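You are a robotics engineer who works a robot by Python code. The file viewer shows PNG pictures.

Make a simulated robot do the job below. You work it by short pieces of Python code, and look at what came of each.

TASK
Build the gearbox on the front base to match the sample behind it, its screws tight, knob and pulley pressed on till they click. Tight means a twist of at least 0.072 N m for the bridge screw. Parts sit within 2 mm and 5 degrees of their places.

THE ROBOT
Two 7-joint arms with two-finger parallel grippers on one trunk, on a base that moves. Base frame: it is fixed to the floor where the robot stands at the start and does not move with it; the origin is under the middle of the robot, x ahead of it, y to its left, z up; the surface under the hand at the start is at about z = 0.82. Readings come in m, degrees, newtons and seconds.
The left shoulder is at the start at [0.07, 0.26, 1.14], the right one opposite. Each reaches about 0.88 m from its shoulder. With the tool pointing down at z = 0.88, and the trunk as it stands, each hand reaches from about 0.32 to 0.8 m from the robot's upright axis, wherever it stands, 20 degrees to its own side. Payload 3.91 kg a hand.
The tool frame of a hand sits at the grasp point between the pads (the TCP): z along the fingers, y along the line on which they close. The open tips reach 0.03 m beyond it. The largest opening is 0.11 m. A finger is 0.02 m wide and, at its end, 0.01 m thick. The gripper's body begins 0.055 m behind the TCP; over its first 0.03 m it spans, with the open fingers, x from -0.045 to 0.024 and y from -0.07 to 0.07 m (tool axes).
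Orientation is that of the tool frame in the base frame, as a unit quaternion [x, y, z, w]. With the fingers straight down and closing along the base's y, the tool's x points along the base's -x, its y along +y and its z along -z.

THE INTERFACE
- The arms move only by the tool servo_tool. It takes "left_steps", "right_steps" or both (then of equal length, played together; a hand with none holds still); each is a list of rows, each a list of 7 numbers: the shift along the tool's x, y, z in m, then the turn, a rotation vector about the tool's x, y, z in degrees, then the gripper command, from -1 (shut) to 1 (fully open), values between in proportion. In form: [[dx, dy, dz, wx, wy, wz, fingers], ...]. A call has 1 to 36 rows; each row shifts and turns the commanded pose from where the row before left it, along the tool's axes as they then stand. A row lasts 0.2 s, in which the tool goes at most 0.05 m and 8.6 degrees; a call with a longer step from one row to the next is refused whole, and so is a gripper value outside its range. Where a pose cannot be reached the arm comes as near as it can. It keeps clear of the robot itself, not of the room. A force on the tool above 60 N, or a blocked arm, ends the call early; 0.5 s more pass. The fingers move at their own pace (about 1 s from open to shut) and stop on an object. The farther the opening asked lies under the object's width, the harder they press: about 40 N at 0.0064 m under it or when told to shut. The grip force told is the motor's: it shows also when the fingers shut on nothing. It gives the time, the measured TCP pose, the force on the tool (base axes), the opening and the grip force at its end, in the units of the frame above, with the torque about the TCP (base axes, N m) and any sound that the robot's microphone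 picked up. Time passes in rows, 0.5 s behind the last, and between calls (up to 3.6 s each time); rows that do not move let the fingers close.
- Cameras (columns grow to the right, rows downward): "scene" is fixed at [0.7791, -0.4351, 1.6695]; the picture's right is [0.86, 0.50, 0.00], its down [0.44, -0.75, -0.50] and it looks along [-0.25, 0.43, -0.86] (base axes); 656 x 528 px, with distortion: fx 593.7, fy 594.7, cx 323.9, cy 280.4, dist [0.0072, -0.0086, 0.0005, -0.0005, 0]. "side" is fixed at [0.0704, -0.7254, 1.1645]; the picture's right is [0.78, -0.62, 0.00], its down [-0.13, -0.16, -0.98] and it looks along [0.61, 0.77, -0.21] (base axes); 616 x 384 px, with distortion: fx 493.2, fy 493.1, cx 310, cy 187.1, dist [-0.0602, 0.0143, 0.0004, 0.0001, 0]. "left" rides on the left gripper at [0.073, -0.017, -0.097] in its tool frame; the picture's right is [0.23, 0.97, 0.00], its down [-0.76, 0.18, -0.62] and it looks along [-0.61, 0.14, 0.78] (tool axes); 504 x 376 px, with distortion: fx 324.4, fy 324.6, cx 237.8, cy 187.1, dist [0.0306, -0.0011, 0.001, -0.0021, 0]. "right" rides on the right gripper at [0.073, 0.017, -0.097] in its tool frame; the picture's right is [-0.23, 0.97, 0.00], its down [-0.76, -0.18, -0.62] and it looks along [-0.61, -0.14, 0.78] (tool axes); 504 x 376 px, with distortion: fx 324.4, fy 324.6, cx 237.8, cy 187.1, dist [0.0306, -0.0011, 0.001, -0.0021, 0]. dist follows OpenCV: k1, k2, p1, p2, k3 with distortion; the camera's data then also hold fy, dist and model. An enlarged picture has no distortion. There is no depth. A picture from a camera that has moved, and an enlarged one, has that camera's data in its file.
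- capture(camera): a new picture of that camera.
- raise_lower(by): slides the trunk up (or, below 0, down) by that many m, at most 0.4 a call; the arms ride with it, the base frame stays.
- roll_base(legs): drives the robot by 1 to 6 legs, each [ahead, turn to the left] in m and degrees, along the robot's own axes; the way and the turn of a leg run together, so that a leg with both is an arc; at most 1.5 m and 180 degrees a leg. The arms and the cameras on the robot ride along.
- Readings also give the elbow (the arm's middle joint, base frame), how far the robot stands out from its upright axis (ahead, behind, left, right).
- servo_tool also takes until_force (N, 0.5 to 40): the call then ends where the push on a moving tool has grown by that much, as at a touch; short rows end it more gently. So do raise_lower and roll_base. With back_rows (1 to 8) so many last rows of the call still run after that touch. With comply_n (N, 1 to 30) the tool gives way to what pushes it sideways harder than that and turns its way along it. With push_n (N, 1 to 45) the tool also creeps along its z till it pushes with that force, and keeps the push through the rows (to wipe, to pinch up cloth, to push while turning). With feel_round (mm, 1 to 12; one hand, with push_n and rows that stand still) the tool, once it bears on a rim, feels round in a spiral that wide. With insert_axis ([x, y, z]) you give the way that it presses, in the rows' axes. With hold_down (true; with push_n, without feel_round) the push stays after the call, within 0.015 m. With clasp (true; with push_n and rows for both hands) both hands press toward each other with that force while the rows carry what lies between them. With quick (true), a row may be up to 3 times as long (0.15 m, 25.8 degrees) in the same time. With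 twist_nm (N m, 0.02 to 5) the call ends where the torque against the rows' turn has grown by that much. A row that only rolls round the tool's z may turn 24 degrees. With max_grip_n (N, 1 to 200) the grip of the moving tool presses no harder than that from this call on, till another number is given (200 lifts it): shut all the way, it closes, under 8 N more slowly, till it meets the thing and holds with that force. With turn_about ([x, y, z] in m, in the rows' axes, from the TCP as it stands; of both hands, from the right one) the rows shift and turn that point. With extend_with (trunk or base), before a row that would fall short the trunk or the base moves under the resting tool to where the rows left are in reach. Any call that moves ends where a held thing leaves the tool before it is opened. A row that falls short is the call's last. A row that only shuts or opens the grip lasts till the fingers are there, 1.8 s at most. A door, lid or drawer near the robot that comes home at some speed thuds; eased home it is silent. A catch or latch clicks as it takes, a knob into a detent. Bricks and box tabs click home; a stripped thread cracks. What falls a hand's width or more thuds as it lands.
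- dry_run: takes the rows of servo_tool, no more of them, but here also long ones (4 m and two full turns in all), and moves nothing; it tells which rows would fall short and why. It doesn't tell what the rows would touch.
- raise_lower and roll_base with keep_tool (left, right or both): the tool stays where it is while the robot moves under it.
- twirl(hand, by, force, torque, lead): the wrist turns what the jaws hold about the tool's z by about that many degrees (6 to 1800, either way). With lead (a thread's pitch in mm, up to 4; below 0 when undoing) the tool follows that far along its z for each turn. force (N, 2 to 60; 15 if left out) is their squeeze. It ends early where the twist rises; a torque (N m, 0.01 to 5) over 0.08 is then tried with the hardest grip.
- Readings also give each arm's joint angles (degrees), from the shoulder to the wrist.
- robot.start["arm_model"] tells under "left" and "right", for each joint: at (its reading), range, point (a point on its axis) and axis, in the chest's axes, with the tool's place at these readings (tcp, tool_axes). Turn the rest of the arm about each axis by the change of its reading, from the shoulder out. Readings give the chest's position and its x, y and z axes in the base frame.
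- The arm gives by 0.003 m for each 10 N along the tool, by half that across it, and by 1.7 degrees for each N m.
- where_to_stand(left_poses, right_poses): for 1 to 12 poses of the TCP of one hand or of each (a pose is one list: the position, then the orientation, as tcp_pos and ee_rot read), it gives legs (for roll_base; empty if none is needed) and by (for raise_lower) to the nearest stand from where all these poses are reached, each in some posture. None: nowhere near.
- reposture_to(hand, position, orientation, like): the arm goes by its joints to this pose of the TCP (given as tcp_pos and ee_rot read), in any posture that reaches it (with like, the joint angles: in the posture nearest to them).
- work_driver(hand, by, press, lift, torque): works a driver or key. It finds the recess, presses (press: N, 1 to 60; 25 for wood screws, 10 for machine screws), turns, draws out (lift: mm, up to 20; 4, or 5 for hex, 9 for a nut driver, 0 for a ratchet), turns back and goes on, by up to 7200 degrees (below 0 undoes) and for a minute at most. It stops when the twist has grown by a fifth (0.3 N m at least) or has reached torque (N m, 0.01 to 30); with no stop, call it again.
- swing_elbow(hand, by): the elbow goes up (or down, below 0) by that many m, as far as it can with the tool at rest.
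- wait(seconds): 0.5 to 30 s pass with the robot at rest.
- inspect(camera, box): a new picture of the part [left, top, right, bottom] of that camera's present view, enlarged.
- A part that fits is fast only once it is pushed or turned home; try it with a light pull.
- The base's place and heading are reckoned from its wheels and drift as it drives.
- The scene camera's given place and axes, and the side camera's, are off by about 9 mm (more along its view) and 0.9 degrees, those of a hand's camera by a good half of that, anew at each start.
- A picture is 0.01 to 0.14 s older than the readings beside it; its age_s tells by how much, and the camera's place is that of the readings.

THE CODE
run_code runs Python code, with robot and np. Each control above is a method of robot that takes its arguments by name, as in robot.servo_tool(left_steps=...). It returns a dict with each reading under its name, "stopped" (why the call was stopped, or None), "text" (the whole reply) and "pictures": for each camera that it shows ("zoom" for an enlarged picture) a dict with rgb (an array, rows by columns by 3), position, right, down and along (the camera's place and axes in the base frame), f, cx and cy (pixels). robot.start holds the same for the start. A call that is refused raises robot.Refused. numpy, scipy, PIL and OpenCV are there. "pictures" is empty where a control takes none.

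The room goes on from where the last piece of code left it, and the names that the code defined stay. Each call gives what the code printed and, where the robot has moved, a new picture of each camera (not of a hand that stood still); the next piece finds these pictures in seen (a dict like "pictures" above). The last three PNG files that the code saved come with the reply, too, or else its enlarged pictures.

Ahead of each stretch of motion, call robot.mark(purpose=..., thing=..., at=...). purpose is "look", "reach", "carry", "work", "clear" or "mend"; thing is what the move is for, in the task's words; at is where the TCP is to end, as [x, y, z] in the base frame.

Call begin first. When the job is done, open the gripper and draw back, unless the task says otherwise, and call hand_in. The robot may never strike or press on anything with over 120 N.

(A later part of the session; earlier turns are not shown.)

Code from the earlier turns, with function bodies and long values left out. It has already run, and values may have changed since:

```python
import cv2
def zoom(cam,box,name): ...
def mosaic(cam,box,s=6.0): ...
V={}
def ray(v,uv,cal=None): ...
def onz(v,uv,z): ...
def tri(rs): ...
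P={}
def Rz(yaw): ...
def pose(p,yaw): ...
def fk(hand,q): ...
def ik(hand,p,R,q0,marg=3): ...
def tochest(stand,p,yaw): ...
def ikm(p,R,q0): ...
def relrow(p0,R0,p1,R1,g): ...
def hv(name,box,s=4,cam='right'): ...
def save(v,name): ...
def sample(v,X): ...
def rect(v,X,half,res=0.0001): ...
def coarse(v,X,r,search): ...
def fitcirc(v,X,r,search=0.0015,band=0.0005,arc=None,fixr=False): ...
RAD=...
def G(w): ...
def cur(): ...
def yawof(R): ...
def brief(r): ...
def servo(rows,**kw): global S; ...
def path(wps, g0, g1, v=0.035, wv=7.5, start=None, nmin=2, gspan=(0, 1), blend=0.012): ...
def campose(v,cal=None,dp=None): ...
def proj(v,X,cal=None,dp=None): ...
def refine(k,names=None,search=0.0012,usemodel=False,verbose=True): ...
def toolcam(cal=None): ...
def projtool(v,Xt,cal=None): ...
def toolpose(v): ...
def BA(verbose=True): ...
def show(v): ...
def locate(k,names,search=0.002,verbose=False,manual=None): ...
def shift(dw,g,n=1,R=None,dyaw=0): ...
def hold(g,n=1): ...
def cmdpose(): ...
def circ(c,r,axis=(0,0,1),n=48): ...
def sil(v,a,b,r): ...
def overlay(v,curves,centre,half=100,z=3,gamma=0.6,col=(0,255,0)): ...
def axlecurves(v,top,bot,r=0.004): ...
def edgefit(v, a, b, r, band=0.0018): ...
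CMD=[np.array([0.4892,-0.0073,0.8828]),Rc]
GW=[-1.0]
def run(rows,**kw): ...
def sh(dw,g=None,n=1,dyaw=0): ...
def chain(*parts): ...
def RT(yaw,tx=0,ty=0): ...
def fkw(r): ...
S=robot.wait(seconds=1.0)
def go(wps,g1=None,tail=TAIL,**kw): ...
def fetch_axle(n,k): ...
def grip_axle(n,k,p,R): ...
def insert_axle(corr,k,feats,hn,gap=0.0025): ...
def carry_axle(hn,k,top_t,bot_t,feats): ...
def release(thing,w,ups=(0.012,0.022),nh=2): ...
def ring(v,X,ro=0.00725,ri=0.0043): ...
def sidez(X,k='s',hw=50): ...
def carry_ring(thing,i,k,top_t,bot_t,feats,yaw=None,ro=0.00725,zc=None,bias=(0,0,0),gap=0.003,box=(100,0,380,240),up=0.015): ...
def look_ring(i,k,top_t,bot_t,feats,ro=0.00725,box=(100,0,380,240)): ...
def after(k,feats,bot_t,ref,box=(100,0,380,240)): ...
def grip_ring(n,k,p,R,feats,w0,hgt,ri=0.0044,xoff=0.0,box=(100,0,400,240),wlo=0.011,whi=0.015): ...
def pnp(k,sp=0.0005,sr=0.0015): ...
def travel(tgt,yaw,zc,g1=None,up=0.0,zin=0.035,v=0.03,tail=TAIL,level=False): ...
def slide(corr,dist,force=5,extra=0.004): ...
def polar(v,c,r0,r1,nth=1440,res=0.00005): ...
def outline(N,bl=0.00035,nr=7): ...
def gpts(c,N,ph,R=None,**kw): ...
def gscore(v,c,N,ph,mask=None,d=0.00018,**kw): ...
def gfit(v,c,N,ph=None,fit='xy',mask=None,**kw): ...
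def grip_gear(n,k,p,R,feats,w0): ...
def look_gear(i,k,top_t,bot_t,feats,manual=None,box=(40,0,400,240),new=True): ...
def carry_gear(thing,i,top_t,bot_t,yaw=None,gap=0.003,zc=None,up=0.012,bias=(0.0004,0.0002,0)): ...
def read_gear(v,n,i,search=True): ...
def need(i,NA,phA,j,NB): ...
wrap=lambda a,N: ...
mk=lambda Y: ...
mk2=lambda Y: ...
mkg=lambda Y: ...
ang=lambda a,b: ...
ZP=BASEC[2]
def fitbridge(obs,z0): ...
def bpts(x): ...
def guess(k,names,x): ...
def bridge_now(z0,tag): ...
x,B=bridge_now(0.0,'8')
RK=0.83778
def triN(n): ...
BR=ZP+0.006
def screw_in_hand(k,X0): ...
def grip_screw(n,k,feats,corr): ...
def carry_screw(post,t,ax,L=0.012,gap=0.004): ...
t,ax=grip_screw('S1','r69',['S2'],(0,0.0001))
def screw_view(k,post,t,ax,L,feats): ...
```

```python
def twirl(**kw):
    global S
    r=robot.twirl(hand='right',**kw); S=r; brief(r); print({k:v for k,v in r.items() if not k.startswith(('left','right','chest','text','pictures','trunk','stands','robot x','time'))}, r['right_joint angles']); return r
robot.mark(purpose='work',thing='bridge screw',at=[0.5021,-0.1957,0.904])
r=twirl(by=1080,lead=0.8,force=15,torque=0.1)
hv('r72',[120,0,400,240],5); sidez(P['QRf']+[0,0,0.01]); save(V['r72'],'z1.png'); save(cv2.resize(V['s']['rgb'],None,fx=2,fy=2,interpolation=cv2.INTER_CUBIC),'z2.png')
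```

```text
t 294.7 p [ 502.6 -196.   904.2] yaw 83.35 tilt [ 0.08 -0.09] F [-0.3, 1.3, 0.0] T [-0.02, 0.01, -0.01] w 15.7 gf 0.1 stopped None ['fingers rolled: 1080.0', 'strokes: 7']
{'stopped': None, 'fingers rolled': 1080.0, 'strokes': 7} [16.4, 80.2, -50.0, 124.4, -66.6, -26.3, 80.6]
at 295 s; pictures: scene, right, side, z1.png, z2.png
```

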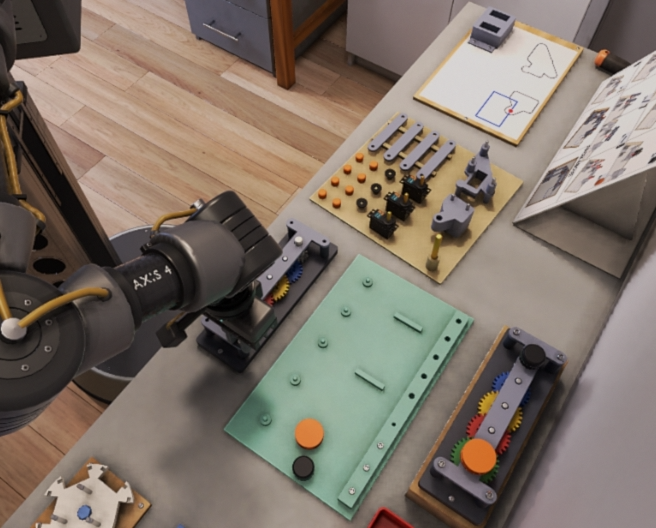

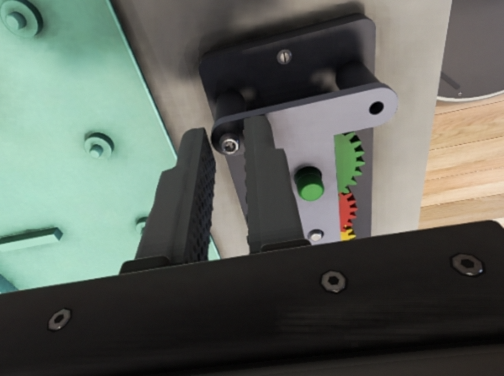

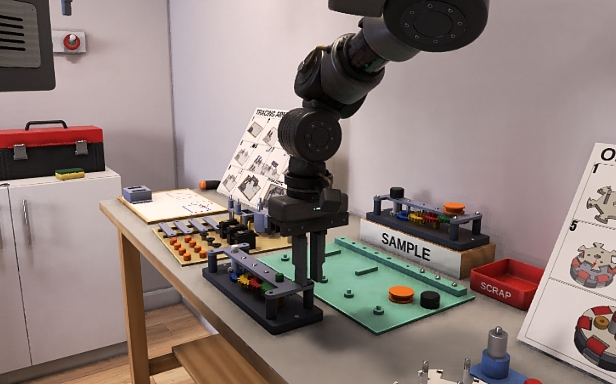

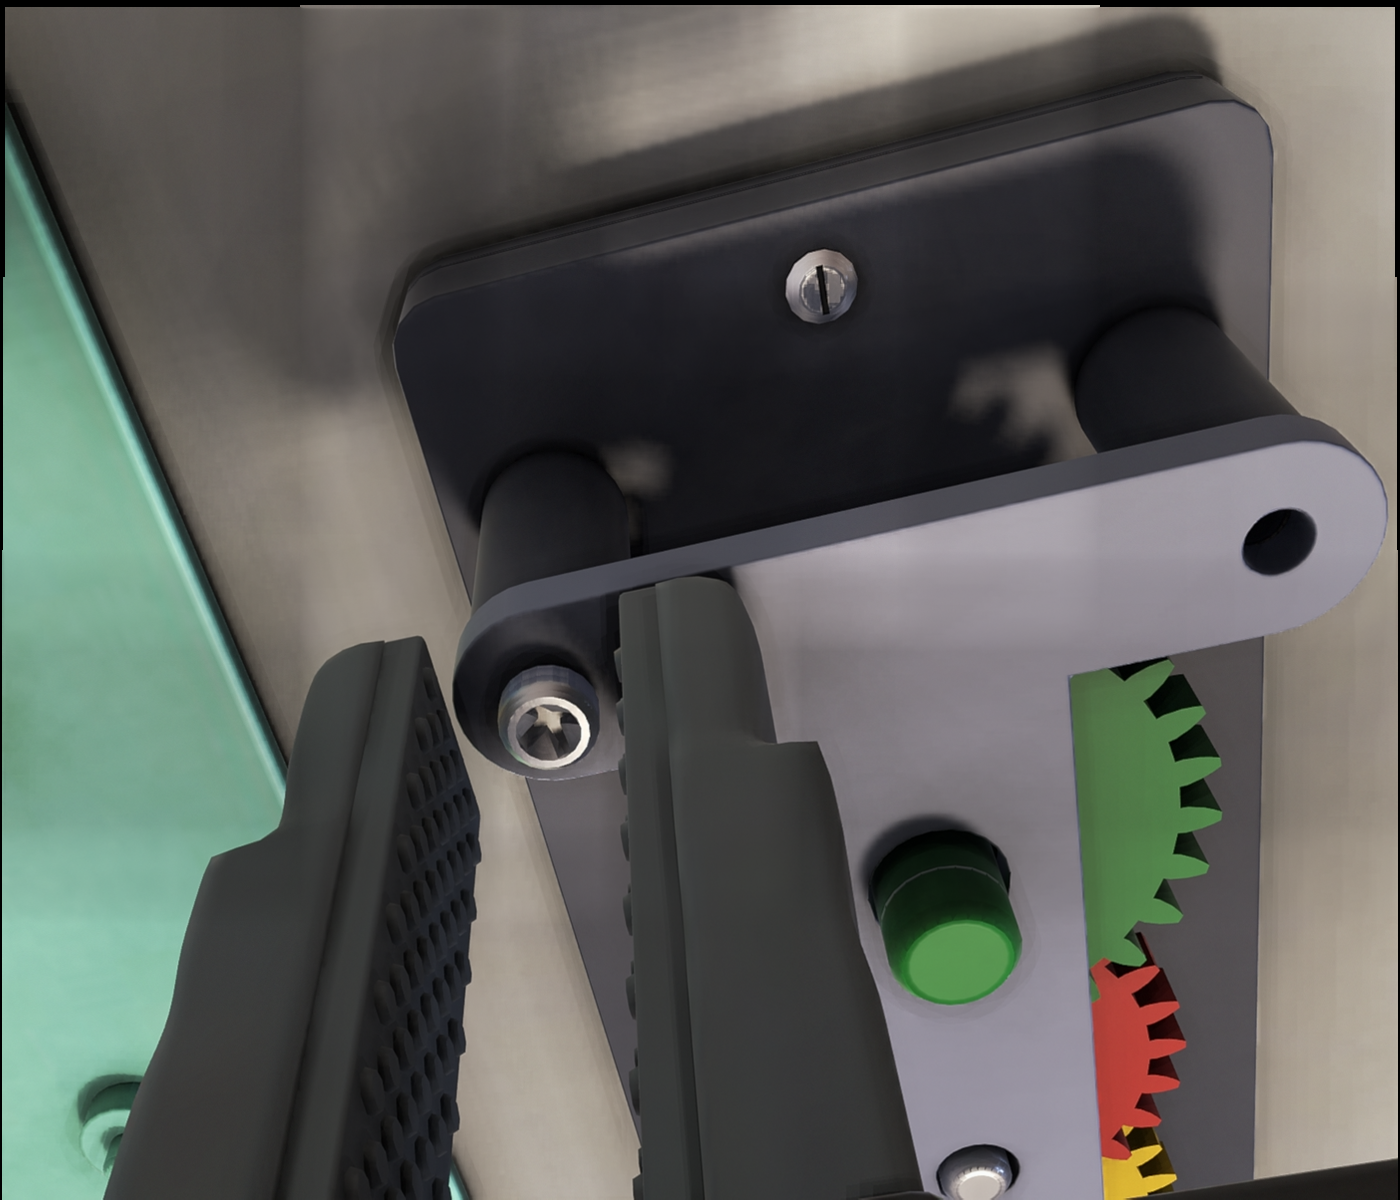

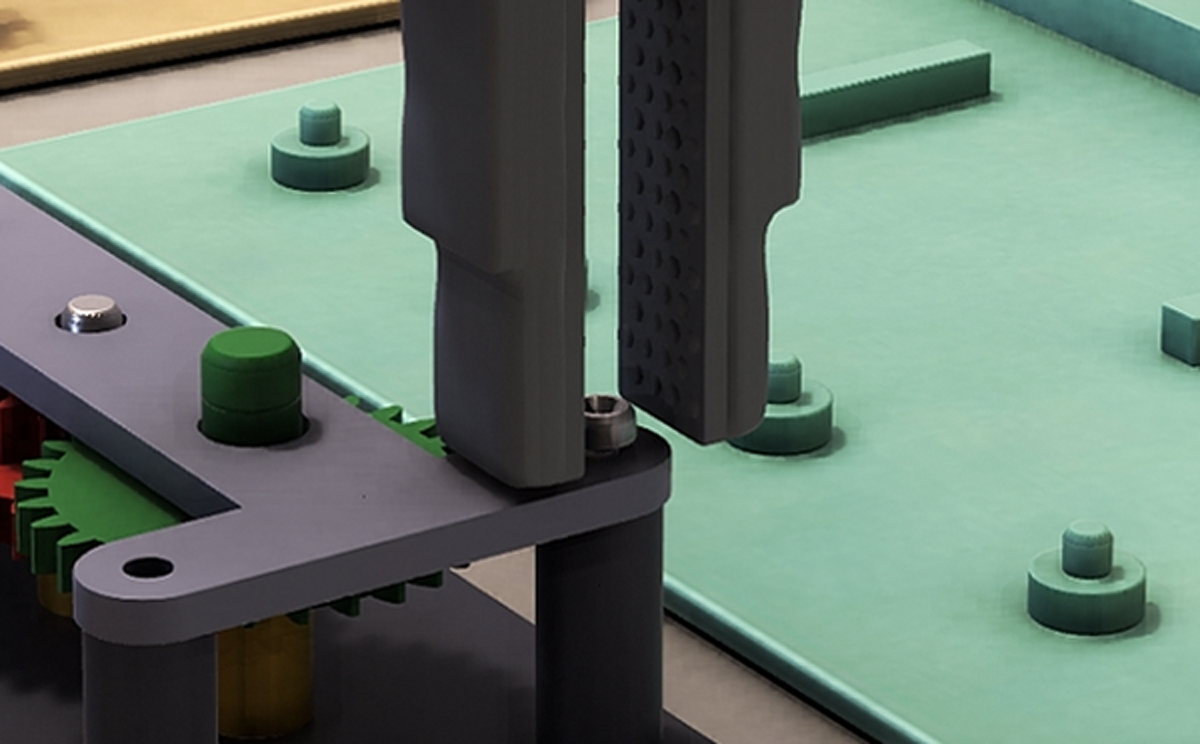

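```python
def head_z(v,post,zs=np.arange(0.0035,0.0095,0.00005)):
    th=np.radians(np.arange(0,360,6)); u=np.stack([np.cos(th),np.sin(th),0*th],1); sc=[]
    for z in zs:
        c=P['P'+post]+[0,0,0.006+z]; f=lambda r:np.sqrt(sample(v,(c+u*r)[None]))[0].mean(1)
        ringv=f(0.0033); sc.append(np.mean(ringv-f(0.0025))+np.mean(ringv-f(0.0039)))
    return zs[int(np.argmax(sc))],max(sc)
p,R=locate('r72',['QRn']); 
for k in('r72','s'): print(k,head_z(V[k],'Rf'))
X=tri([ray(V['r72'],(548,734)),ray(V['s'],(601/2,406/2))]); print(np.round((X-P['PRf']-[0,0,0.006])*1000,2),'tips over bridge',(p[2]-0.03-BR)*1000)
```

```text
r72 {'QRn': 0.0}
tool [ 502.41 -195.36  904.54] yaw 83.21 tilt [ 0.12 -0.  ] reading [ 502.6 -196.   904.2]
r72 (np.float64(0.005300000000000004), np.float32(9.973987))
s (np.float64(0.0058000000000000065), np.float32(3.9285982))
[0.25 0.14 5.4 ] tips over bridge 1.4718145233697522
at 295 s; pictures: none, as the robot has not moved
```

```python
robot.mark(purpose='work',thing='bridge screw',at=[0.5021,-0.1957,0.904])
r=twirl(by=1080,lead=0.3,force=15,torque=0.1); print(r['text'])
hv('r73',[120,0,400,240],5); sidez(P['QRf']+[0,0,0.01]); save(V['r73'],'z1.png'); save(cv2.resize(V['s']['rgb'],None,fx=2,fy=2,interpolation=cv2.INTER_CUBIC),'z2.png')
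p,R=locate('r73',['QRn']); print('tips over bridge',(p[2]-0.03-BR)*1000)
for k in('r73','s'): print(k,head_z(V[k],'Rf'))
```

```text
t 369.5 p [ 502.2 -196.3  903.8] yaw 82.46 tilt [ 0.71 -0.29] F [0.4, 0.6, -0.9] T [-0.03, 0.0, -0.02] w 15.2 gf 0.2 stopped None ['fingers rolled: 1080.0', 'strokes: 8']
{'stopped': None, 'fingers rolled': 1080.0, 'strokes': 8} [8.1, 78.6, -39.7, 124.7, -69.6, -27.7, 81.5]
time: 369.5
left_tcp_pos: [0.3214, 0.5026, 1.3396]
left_ee_rot: [-0.336, 0.942, 0.0, -0.002]
left_contact_force: [0.6, -1.0, 0.0]
left_mean force: [-0.02, -0.05, 0.03]
left_ft_torque: [-0.01, 0.05, 0.0]
left_gripper_width: 0.1103
left_grip_force: 0.1
left_joint angles: [132.4, 12.8, -119.8, 75.9, -84.7, 44.2, 143.8]
left_elbow: [0.0767, 0.4694, 1.58]
right_tcp_pos: [0.5022, -0.1963, 0.9038]
right_ee_rot: [-0.659, 0.752, -0.006, 0.003]
right_contact_force: [0.4, 0.6, -0.9]
right_mean force: [-0.14, 0.0, 0.19]
right_ft_torque: [-0.03, 0.0, -0.02]
right_gripper_width: 0.0152
right_grip_force: 0.2
right_joint angles: [8.1, 78.6, -39.7, 124.7, -69.6, -27.7, 81.5]
right_elbow: [0.4813, -0.42, 1.2489]
trunk travel left (down, up): [-0.849, 0.091]
robot x, y, heading: [-0.0016, -0.0031, 39.2]
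stands out: [0.621, 0.284, 0.399, 0.704]
chest position: [0.001, 0.0004, 1.3393]
chest axes: [[0.7729, 0.6346, -0.0001], [-0.6346, 0.7729, 0.0002], [0.0002, -0.0001, 1.0]]
fingers rolled: 1080.0
strokes: 8
r73 {'QRn': 0.1}
tool [ 502.   -195.6   904.56] yaw 82.31 tilt [ 0.76 -0.25] reading [ 502.2 -196.3  903.8]
tips over bridge 1.4868216206125329
r73 (np.float64(0.004800000000000004), np.float32(9.475563))
s (np.float64(0.004150000000000002), np.float32(3.9142823))
at 370 s; pictures: scene, side, z1.png, z2.png
```

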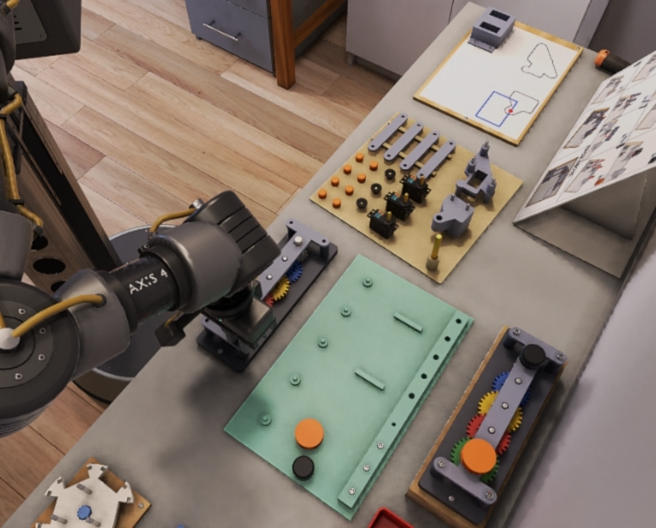

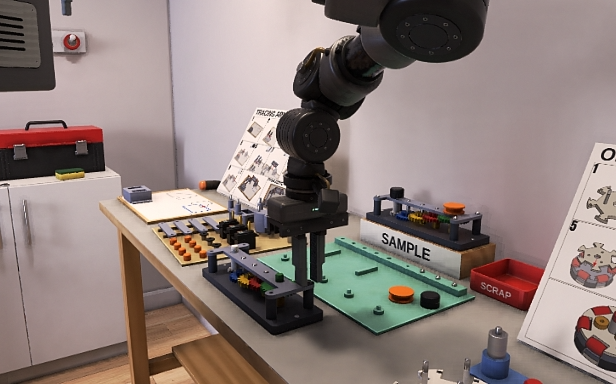

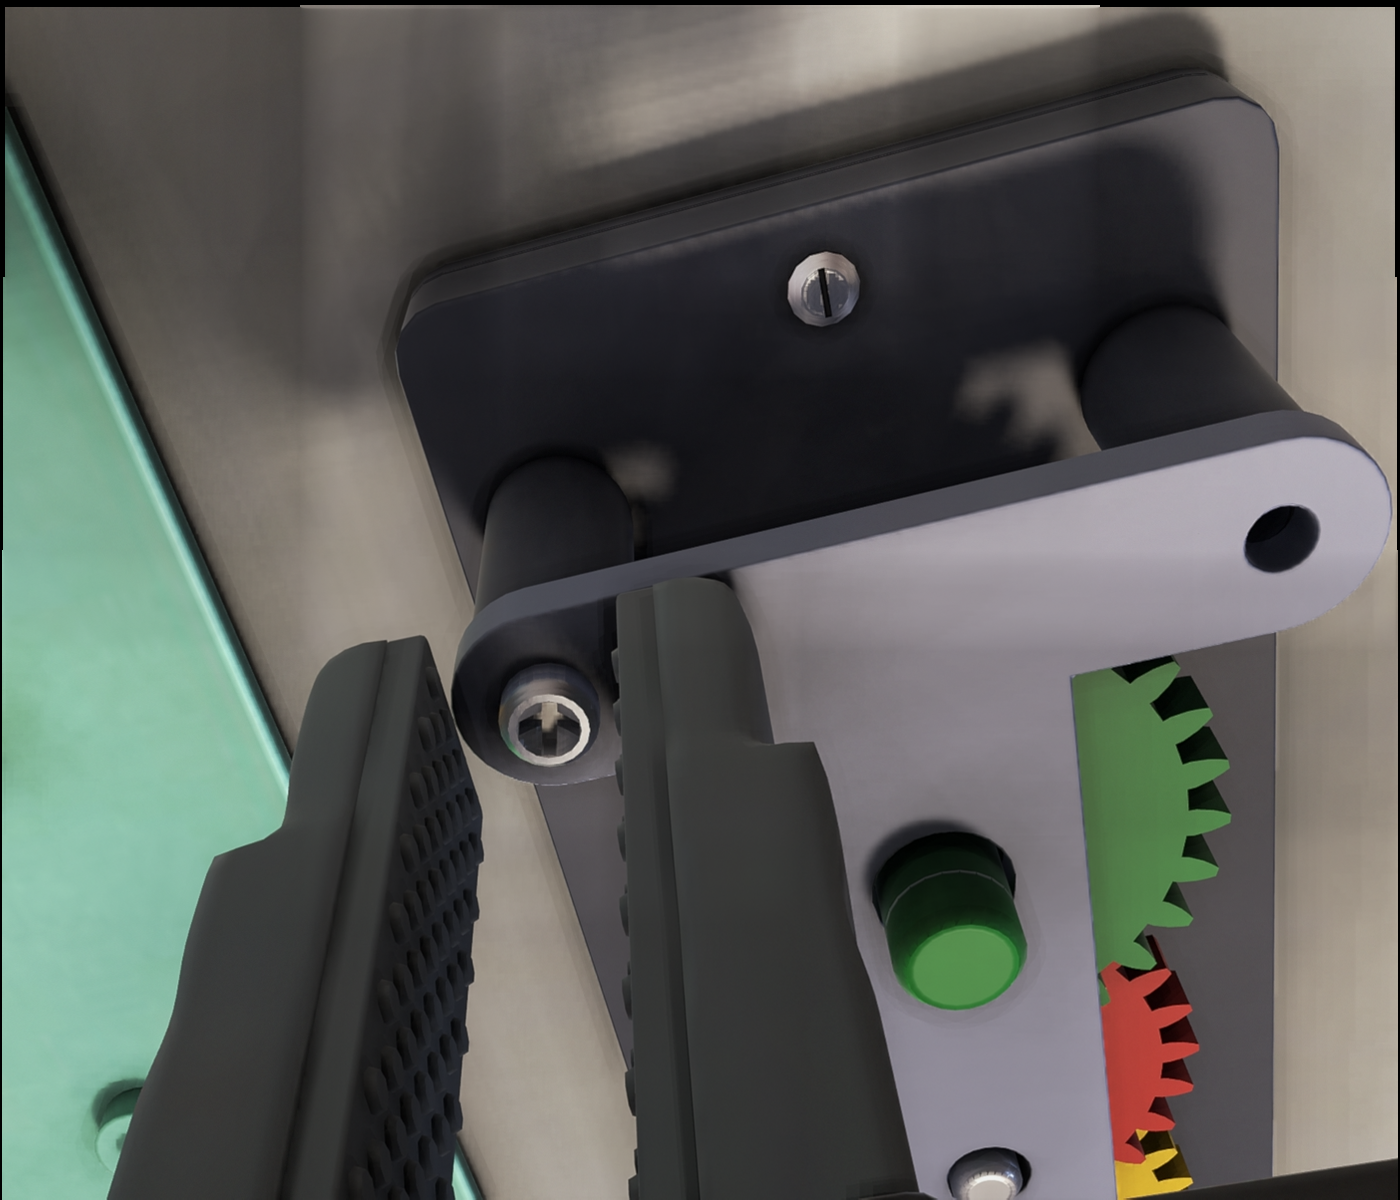

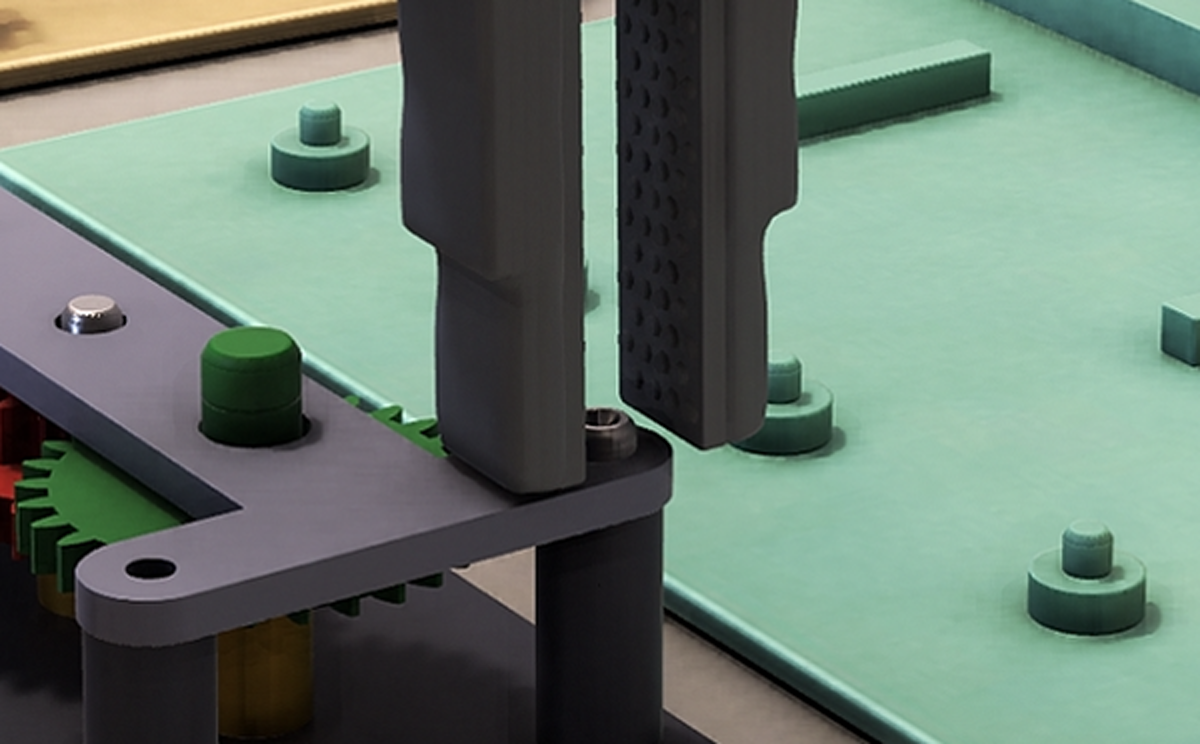

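```python
def cross_angle(v,c):
    pol=np.sqrt(polar(v,c,0.0016,0.0025,360).mean(2)).mean(0); th=np.radians(np.arange(360))
    z=((pol-pol.mean())*np.exp(4j*th)).mean(); return (np.degrees(np.angle(-z))/4)%90,abs(z)
def headshot(name,post):
    v=hv(name,[188,114,272,177],6); p,R=toolpose(v)
    c=p+R.apply([0,0,0.0268]); X,rr,e=fitcirc(v,c,0.00363,0.001,0.0004)
    return rect(v,X,0.006,0.00003).astype(np.uint8),cross_angle(v,X)
im0,a0=headshot('h0','Rf')
CMD[0]=np.array([0.5021,-0.1956,0.9039]); CMD[1]=RT(82.35,0.72,-0.27); GW[0]=G(0.0152)
run(hold(-1,2),max_grip_n=30)
im1,a1=headshot('h1','Rf')
r=run([[0,0,0,0,0,2.0,-1]]*30,twist_nm=0.1,max_grip_n=30)
im2,a2=headshot('h2','Rf'); print(a0,a1,a2)
save(np.hstack([im0,im1,im2]),'z1.png')
```

```text
t 370.7 p [ 502.1 -196.1  904.3] yaw 82.46 tilt [ 0.65 -0.04] F [0.4, 1.2, 0.7] T [0.02, 0.04, 0.0] w 7.7 gf 29.7 stopped None ["right joints allow a turn about the tool's z of: [90.0, -250.0]"]
t 379.1 p [ 502.2 -195.8  904.2] yaw 33.72 tilt [ 0.46 -0.34] F [-0.5, -0.1, -0.2] T [-0.03, 0.01, 0.01] w 7.8 gf 30.3 stopped stopped in row 26 (right hand): the torque grew by the amount asked; the commanded pose is now the measured one ["right joints allow a turn about the tool's z of: [40.0, -300.0]", 'stopped in row 26 (right hand): the torque grew by the amount asked; the commanded pose is now the measured one']
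(np.float64(79.2352706437118), np.float64(0.04199351144630488)) (np.float64(40.56437168629261), np.float64(0.3265259482376151)) (np.float64(53.23217001922103), np.float64(0.20660723254231764))
at 379 s; pictures: scene, right, side, z1.png
```

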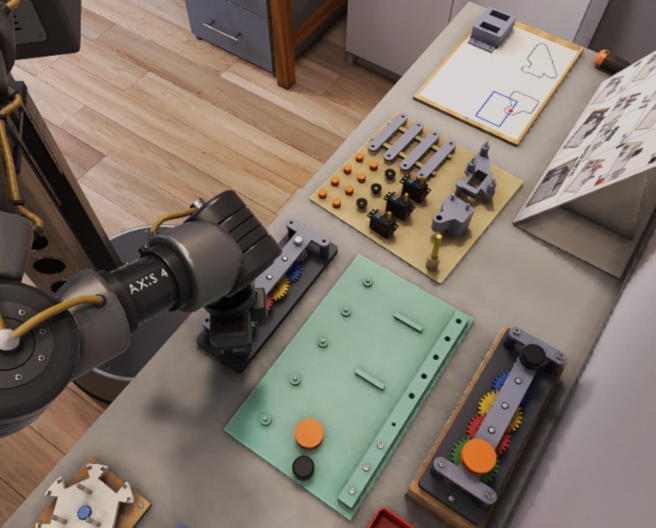

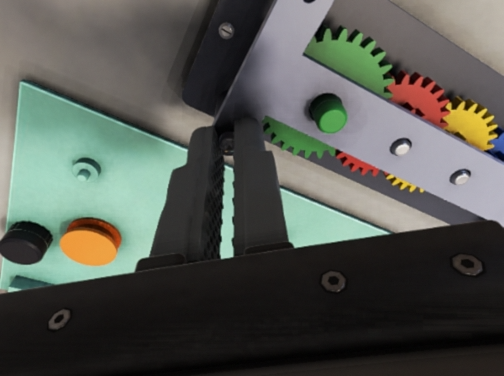

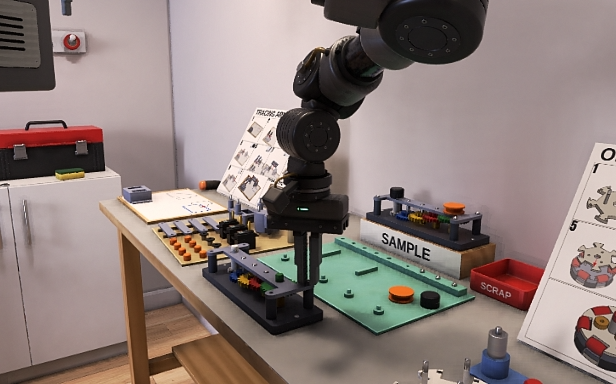

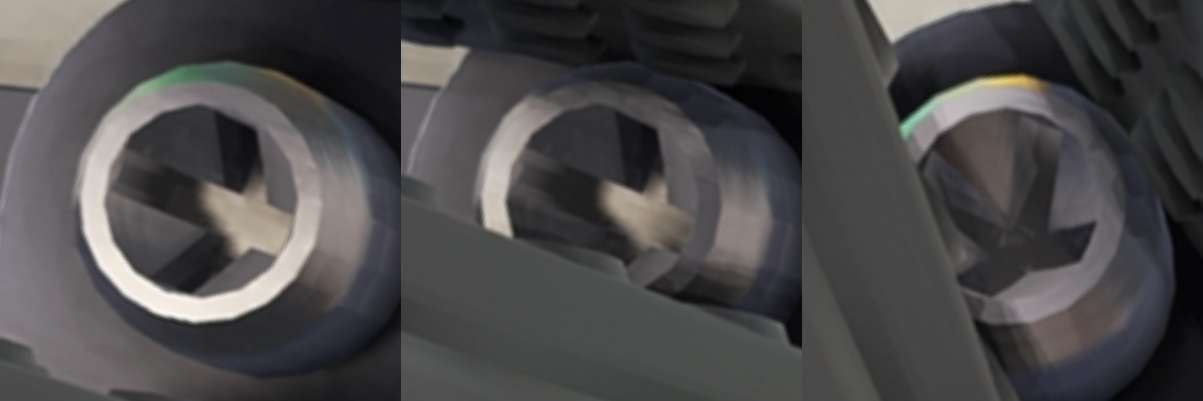

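```python
CMD[0]=np.array([0.5021,-0.1956,0.9040]); CMD[1]=cur()[1]
r=run(hold(-1,1)+[[0,0,0,0,0,1.5,-1]]*6,max_grip_n=200,twist_nm=0.14)
Ts=[r['right_ft_torque'][2]]
for i in range(3):
    S=robot.wait(seconds=0.5); Ts.append(S['right_ft_torque'][2])
print(Ts,S['right_grip_force'],S['text'])
im3,a3=headshot('h3','Rf'); save(np.hstack([im1,im2,im3]),'z1.png')
```

```text
t 381.5 p [ 502.4 -195.8  904.1] yaw 25.07 tilt [ 0.61 -0.1 ] F [1.2, 1.6, 0.5] T [0.11, -0.03, 0.03] w 7.0 gf 29.4 stopped None ["right joints allow a turn about the tool's z of: [30.0, -310.0]"]
[0.03, 0.03, 0.01, 0.01] 29.2 time: 383.0
left_tcp_pos: [0.3217, 0.5028, 1.3394]
left_ee_rot: [-0.336, 0.942, 0.0, -0.002]
left_contact_force: [0.0, -0.7, -0.2]
left_mean force: [-0.17, 0.16, -0.14]
left_ft_torque: [-0.05, -0.01, 0.0]
left_gripper_width: 0.1103
left_grip_force: 0.2
left_joint angles: [132.4, 12.8, -119.8, 75.9, -84.7, 44.2, 143.8]
left_elbow: [0.0767, 0.4694, 1.58]
right_tcp_pos: [0.5024, -0.1958, 0.9041]
right_ee_rot: [-0.217, 0.976, -0.002, 0.005]
right_contact_force: [2.0, 1.0, 0.5]
right_mean force: [2.56, 1.51, 0.57]
right_ft_torque: [0.04, -0.06, 0.01]
right_gripper_width: 0.007
right_grip_force: 29.2
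right_joint angles: [7.3, 78.4, -38.5, 124.6, -70.0, -27.4, 138.8]
right_elbow: [0.4795, -0.4186, 1.2491]
trunk travel left (down, up): [-0.849, 0.091]
robot x, y, heading: [-0.0016, -0.0031, 39.2]
stands out: [0.621, 0.284, 0.399, 0.704]
chest position: [0.0013, 0.0006, 1.3393]
chest axes: [[0.7729, 0.6346, -0.0005], [-0.6346, 0.7729, 0.0002], [0.0005, 0.0001, 1.0]]
at 383 s; pictures: scene, right, side, z1.png
```

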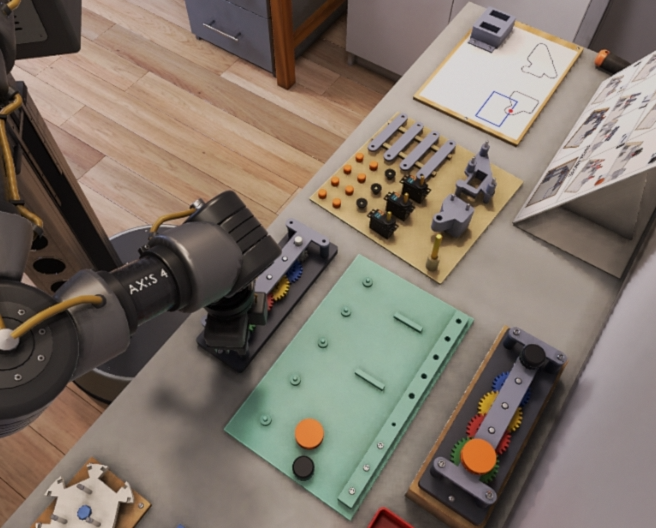

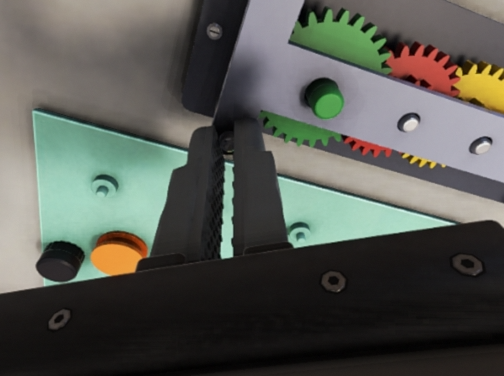

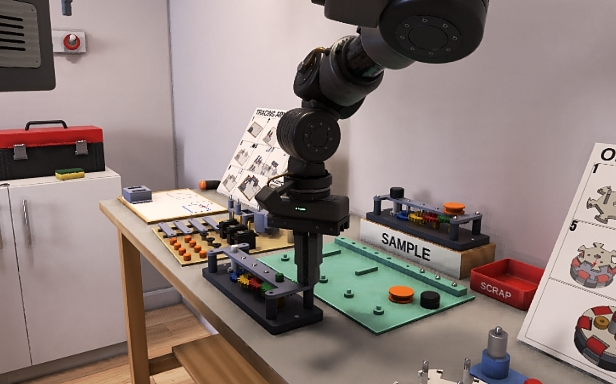

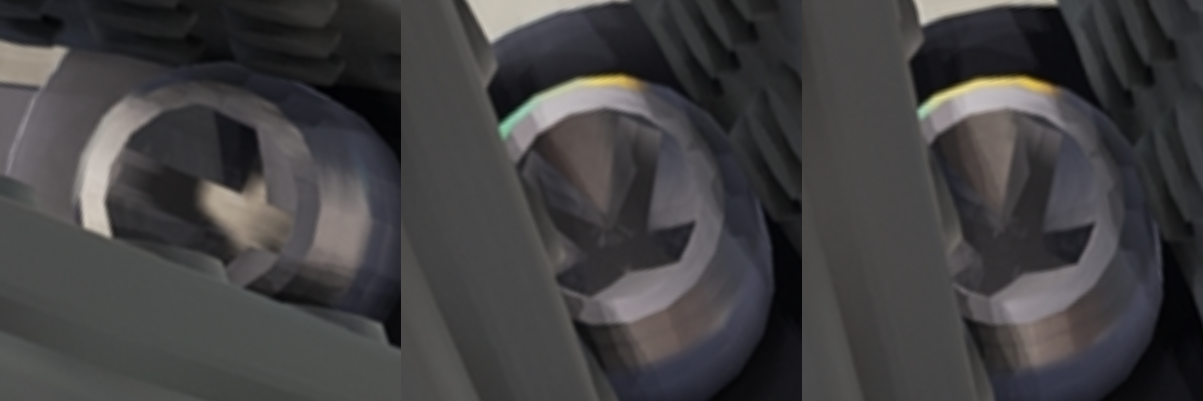

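```python
a_=cv2.resize(sidez(P['QRf']+[0,0,0.01])['rgb'],None,fx=2,fy=2,interpolation=cv2.INTER_CUBIC)[200:650,350:850]
r=twirl(by=90,lead=0.8,force=40,torque=0.11)
b_=cv2.resize(sidez(P['QRf']+[0,0,0.01])['rgb'],None,fx=2,fy=2,interpolation=cv2.INTER_CUBIC)[200:650,350:850]
im4,a4=headshot('h4','Rf'); save(np.hstack([im0,im3,im4]),'z1.png'); save(np.hstack([a_,b_]),'z2.png')
```

```text
t 400.8 p [ 500.3 -196.   904. ] yaw 54.92 tilt [ 0.41 -0.3 ] F [-0.3, 0.3, -0.2] T [0.01, 0.0, -0.01] w 14.1 gf 0.1 stopped None ['fingers rolled: 90.0', 'strokes: 2']
{'stopped': None, 'fingers rolled': 90.0, 'strokes': 2} [8.0, 78.0, -38.8, 124.6, -71.2, -27.5, 109.6]
at 401 s; pictures: scene, right, side, z1.png, z2.png
```

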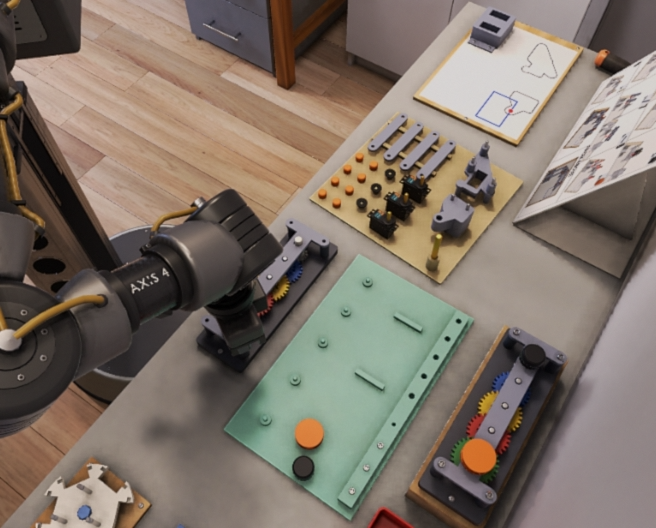

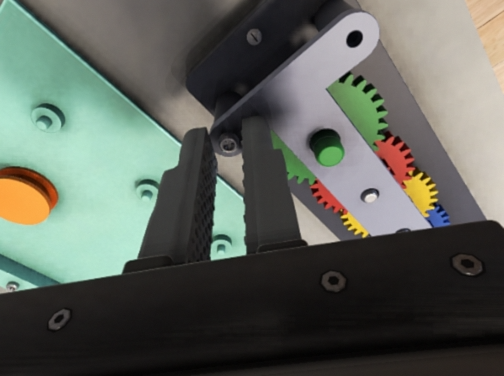

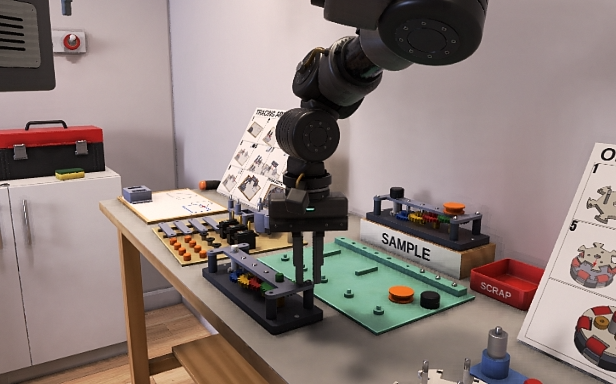

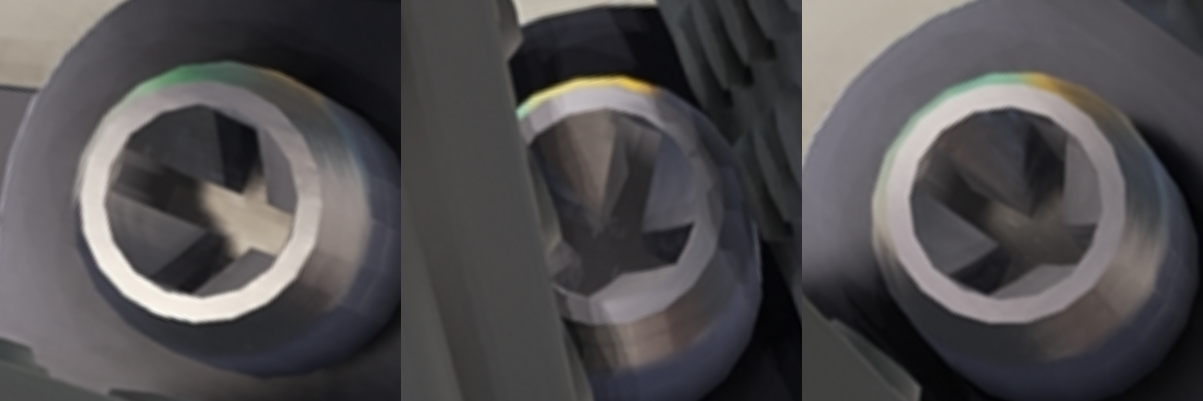

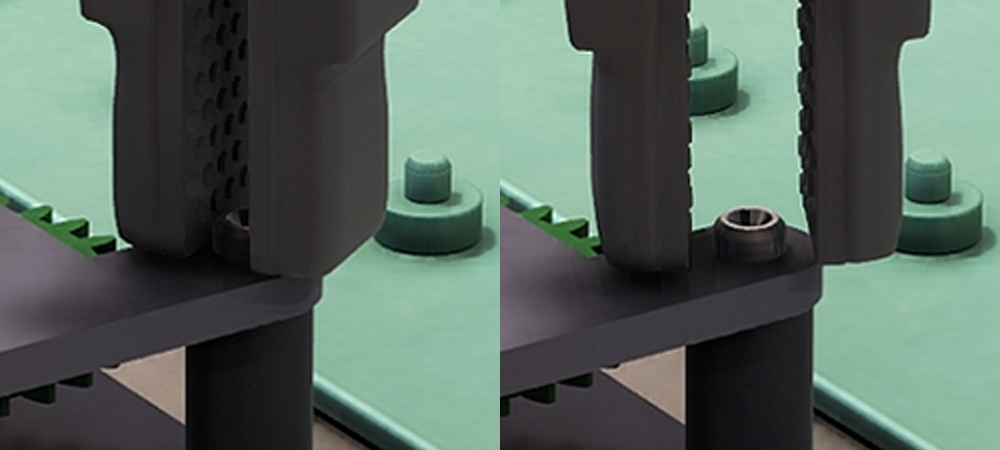

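```python
def head_in_tool(v,zt):
    p,R=toolpose(v); c=p+R.apply([0,0,zt]); X,rr,e=fitcirc(v,c,0.00363,0.0012,0.0004); return R.inv().apply(X-p),rr,e
hv('r74',[200,0,400,200],5); p,R=locate('r74',['QRn']); zt=p[2]-(BR+0.004); t4,rr,e=head_in_tool(V['h4'],zt); print(np.round(t4*1000,2),rr,e,'tips',(p[2]-0.03-BR)*1000)
CMD[0]=p.copy(); CMD[1]=R; GW[0]=G(0.0141)
d=R.apply([t4[0],t4[1]+0.00005,0]); d[2]=-np.clip(p[2]-0.03-BR-0.0006,0,0.0007); print(d)
run(sh(d,G(0.011))+hold(-1,3),max_grip_n=200)
im5,_=headshot('h5','Rf')
r=run([[0,0,0,0,0,2.0,-1]]*10,twist_nm=0.09)
im6,_=headshot('h6','Rf'); save(np.hstack([im4,im5,im6]),'z1.png')
```

```text
r74 {'QRn': 0.1}
tool [ 501.52 -194.73  904.44] yaw 55.00 tilt [ 0.43 -0.43] reading [ 500.3 -196.   904. ]
[-0.22 -0.47 27.38] 0.003697649602456681 0.03904782650898033 tips 1.3729186956762396
[ 4.65318358e-04 -6.32849711e-05 -7.00000000e-04]
t 402.2 p [ 502.  -194.3  904. ] yaw 54.92 tilt [ 0.41 -0.3 ] F [-0.6, 0.5, 0.1] T [0.05, 0.0, 0.03] w 7.2 gf 39.9 stopped None ["right joints allow a turn about the tool's z of: [60.0, -280.0]"]
t 405.8 p [ 502.1 -194.6  904. ] yaw 35.53 tilt [ 0.18 -0.18] F [-1.5, 0.1, 1.0] T [0.04, 0.06, 0.03] w 7.0 gf 40.0 stopped stopped in row 10 (right hand): the torque grew by the amount asked; the commanded pose is now the measured one ["right joints allow a turn about the tool's z of: [40.0, -300.0]", 'stopped in row 10 (right hand): the torque grew by the amount asked; the commanded pose is now the measured one']
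at 406 s; pictures: scene, right, side, z1.png
```

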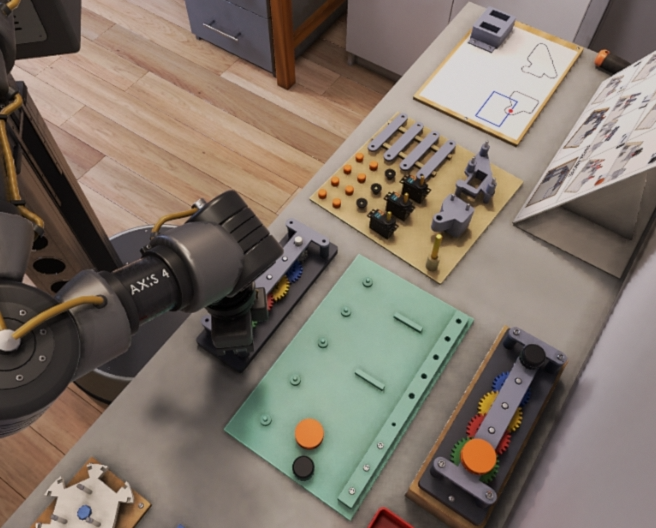

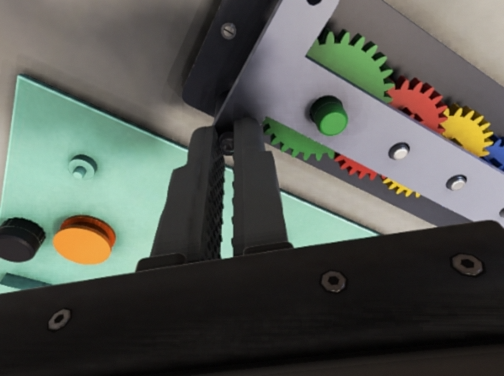

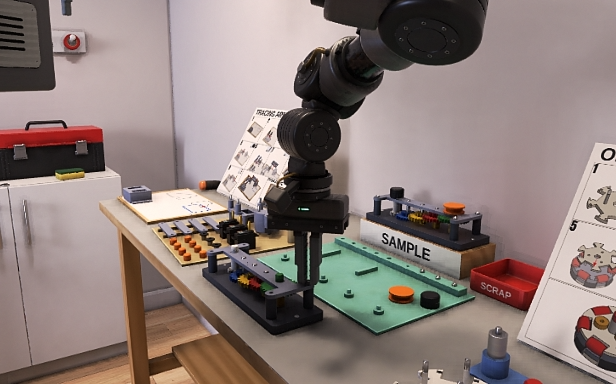

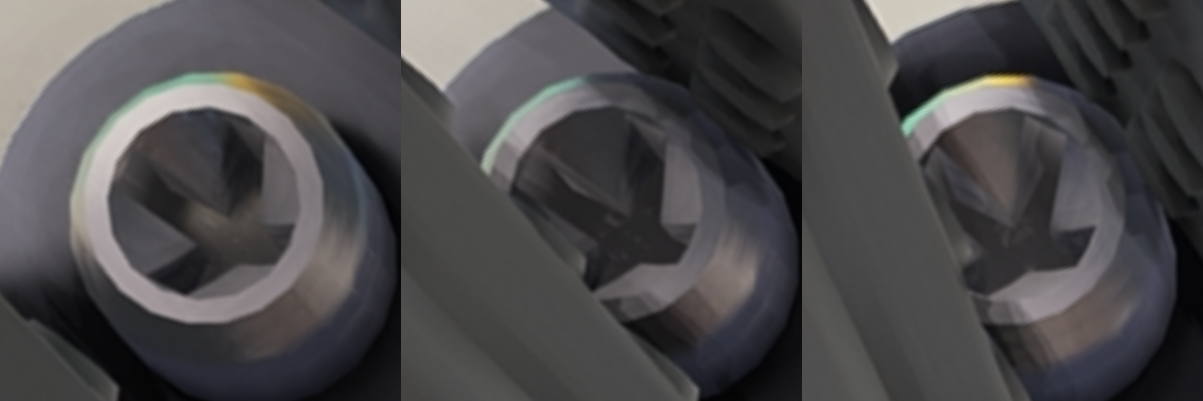

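```python
print(CMD[0], yawof(CMD[1]) if True else None, GW)
print({k:np.round(v*1000,1).tolist() for k,v in P.items()})
```

```text
[ 0.50198675 -0.19479557  0.904     ] 35.00412433698943 [-1]
{'A1': [763.5, 5.0, 876.4], 'A2': [760.1, -30.8, 876.4], 'A3': [756.5, -66.4, 876.4], 'A4': [752.7, -102.4, 876.4], 'A5': [749.0, -138.2, 876.4], 'B1': [694.1, -13.1, 839.8], 'B2': [690.4, -48.9, 839.8], 'B3': [686.4, -88.7, 839.8], 'B4': [682.5, -126.5, 839.8], 'B5': [678.3, -168.3, 839.8], 'BLf': [728.5, 9.6, 839.8], 'BLn': [664.8, 16.0, 839.8], 'BRf': [707.1, -201.3, 839.8], 'BRn': [643.4, -194.9, 839.8], 'H1': [489.1, -7.2, 834.0], 'H2': [485.5, -43.0, 834.0], 'H3': [481.5, -82.8, 834.0], 'H4': [477.6, -120.6, 834.0], 'M1': [571.8, 48.2, 825.0], 'M3': [747.5, -326.2, 825.0], 'M4': [535.8, -305.1, 825.0], 'PLf': [523.6, 15.3, 867.1], 'PLn': [459.9, 21.8, 867.1], 'PRf': [502.2, -195.6, 867.1], 'R1': [763.9, 5.4, 837.7], 'R2': [760.2, -30.5, 837.7], 'R3': [756.4, -66.7, 837.7], 'R4': [752.7, -102.4, 837.7], 'R5': [749.4, -138.1, 837.7], 'S1': [744.1, -187.9, 841.8], 'S2': [740.5, -223.7, 841.8], 'S3': [736.9, -259.5, 841.8], 'S4': [733.1, -295.3, 841.8], 'blue': [581.4, -265.9, 847.4], 'green': [596.2, -123.4, 857.7], 'knob': [661.3, -299.1, 843.4], 'mid': [712.4, -299.4, 841.8], 'pulley': [646.1, -254.9, 840.0], 'red': [608.9, 4.7, 847.4], 'rk1': [720.4, -311.8, 837.7], 'rk2': [742.0, -314.1, 837.7], 's2': [864.8, -85.7, 924.4], 's3': [861.0, -125.4, 924.1], 's4': [857.0, -163.4, 924.6], 'sLn': [839.4, -21.0, 926.7], 'sRf': [881.4, -238.4, 926.7], 'sRn': [817.9, -231.9, 926.7], 'short': [702.4, -262.1, 833.8], 'sknob': [867.8, -50.0, 943.6], 'spulley': [852.9, -205.3, 939.0], 'tall': [689.5, -236.4, 849.8], 'white': [602.4, -58.9, 881.6], 'yellow': [588.7, -194.2, 847.4], 'PRn':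 [438.5, -189.0, 867.1], 'H5': [473.4, -162.4, 834.0], 'T1': [489.1, -7.2, 874.6], 'T2': [485.5, -43.0, 874.6], 'T3': [481.5, -82.8, 874.6], 'T4': [477.6, -120.6, 874.6], 'T5': [473.4, -162.4, 874.6], 'QLn': [459.9, 21.6, 873.0], 'QLf': [523.5, 15.1, 873.1], 'QRn': [438.5, -189.3, 873.1], 'QRf': [502.1, -195.8, 873.1]}
at 406 s; pictures: none, as the robot has not moved
```

```python
CMD[1]=cur()[1]; GW[0]=-1; print(CMD[0],cur()[0])
release('bridge screw',0.016,(0.008,0.018))
x,y=P['S2'][:2]
robot.mark(purpose='reach',thing='bridge screw',at=[float(x),float(y),0.868])
run(travel([x,y,RK+0.033+0.0],84.3,0.932,G(0.018),zin=0.035,level=True))
hv('r75',[130,0,330,240],5); p,R=locate('r75',['S2','S3','S4'])
print(np.round((P['S2']-p)*1000,2),CMD[0])
```

```text
[ 0.50198675 -0.19479557  0.904     ] [ 0.5021 -0.1946  0.904 ]
t 407.3 p [ 501.9 -195.5  929.3] yaw 35.53 tilt [ 0.18 -0.18] F [0.4, -0.6, -0.2] T [0.03, 0.0, 0.01] w 16.4 gf 0.1 stopped None ["right joints allow a turn about the tool's z of: [40.0, -300.0]"]
t 411.2 p [ 740.9 -224.9  871.6] yaw 84.25 tilt [ 0.08 -0.08] F [0.4, 0.6, -0.3] T [0.01, -0.02, -0.05] w 17.2 gf 0.1 stopped None ["right joints allow a turn about the tool's z of: [150.0, -220.0]"]
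r75 {'S2': 0.0, 'S3': 0.0}
tool [ 741.54 -224.27  870.93] yaw 84.22 tilt [ 0.08 -0.19] reading [ 740.9 -224.9  871.6]
[ -1.01   0.59 -29.13] [ 0.74053138 -0.22368771  0.87078   ]
at 411 s; pictures: scene, right, side, 1169_zoom.png, 1170_zoom.png, 1171_zoom.png
```

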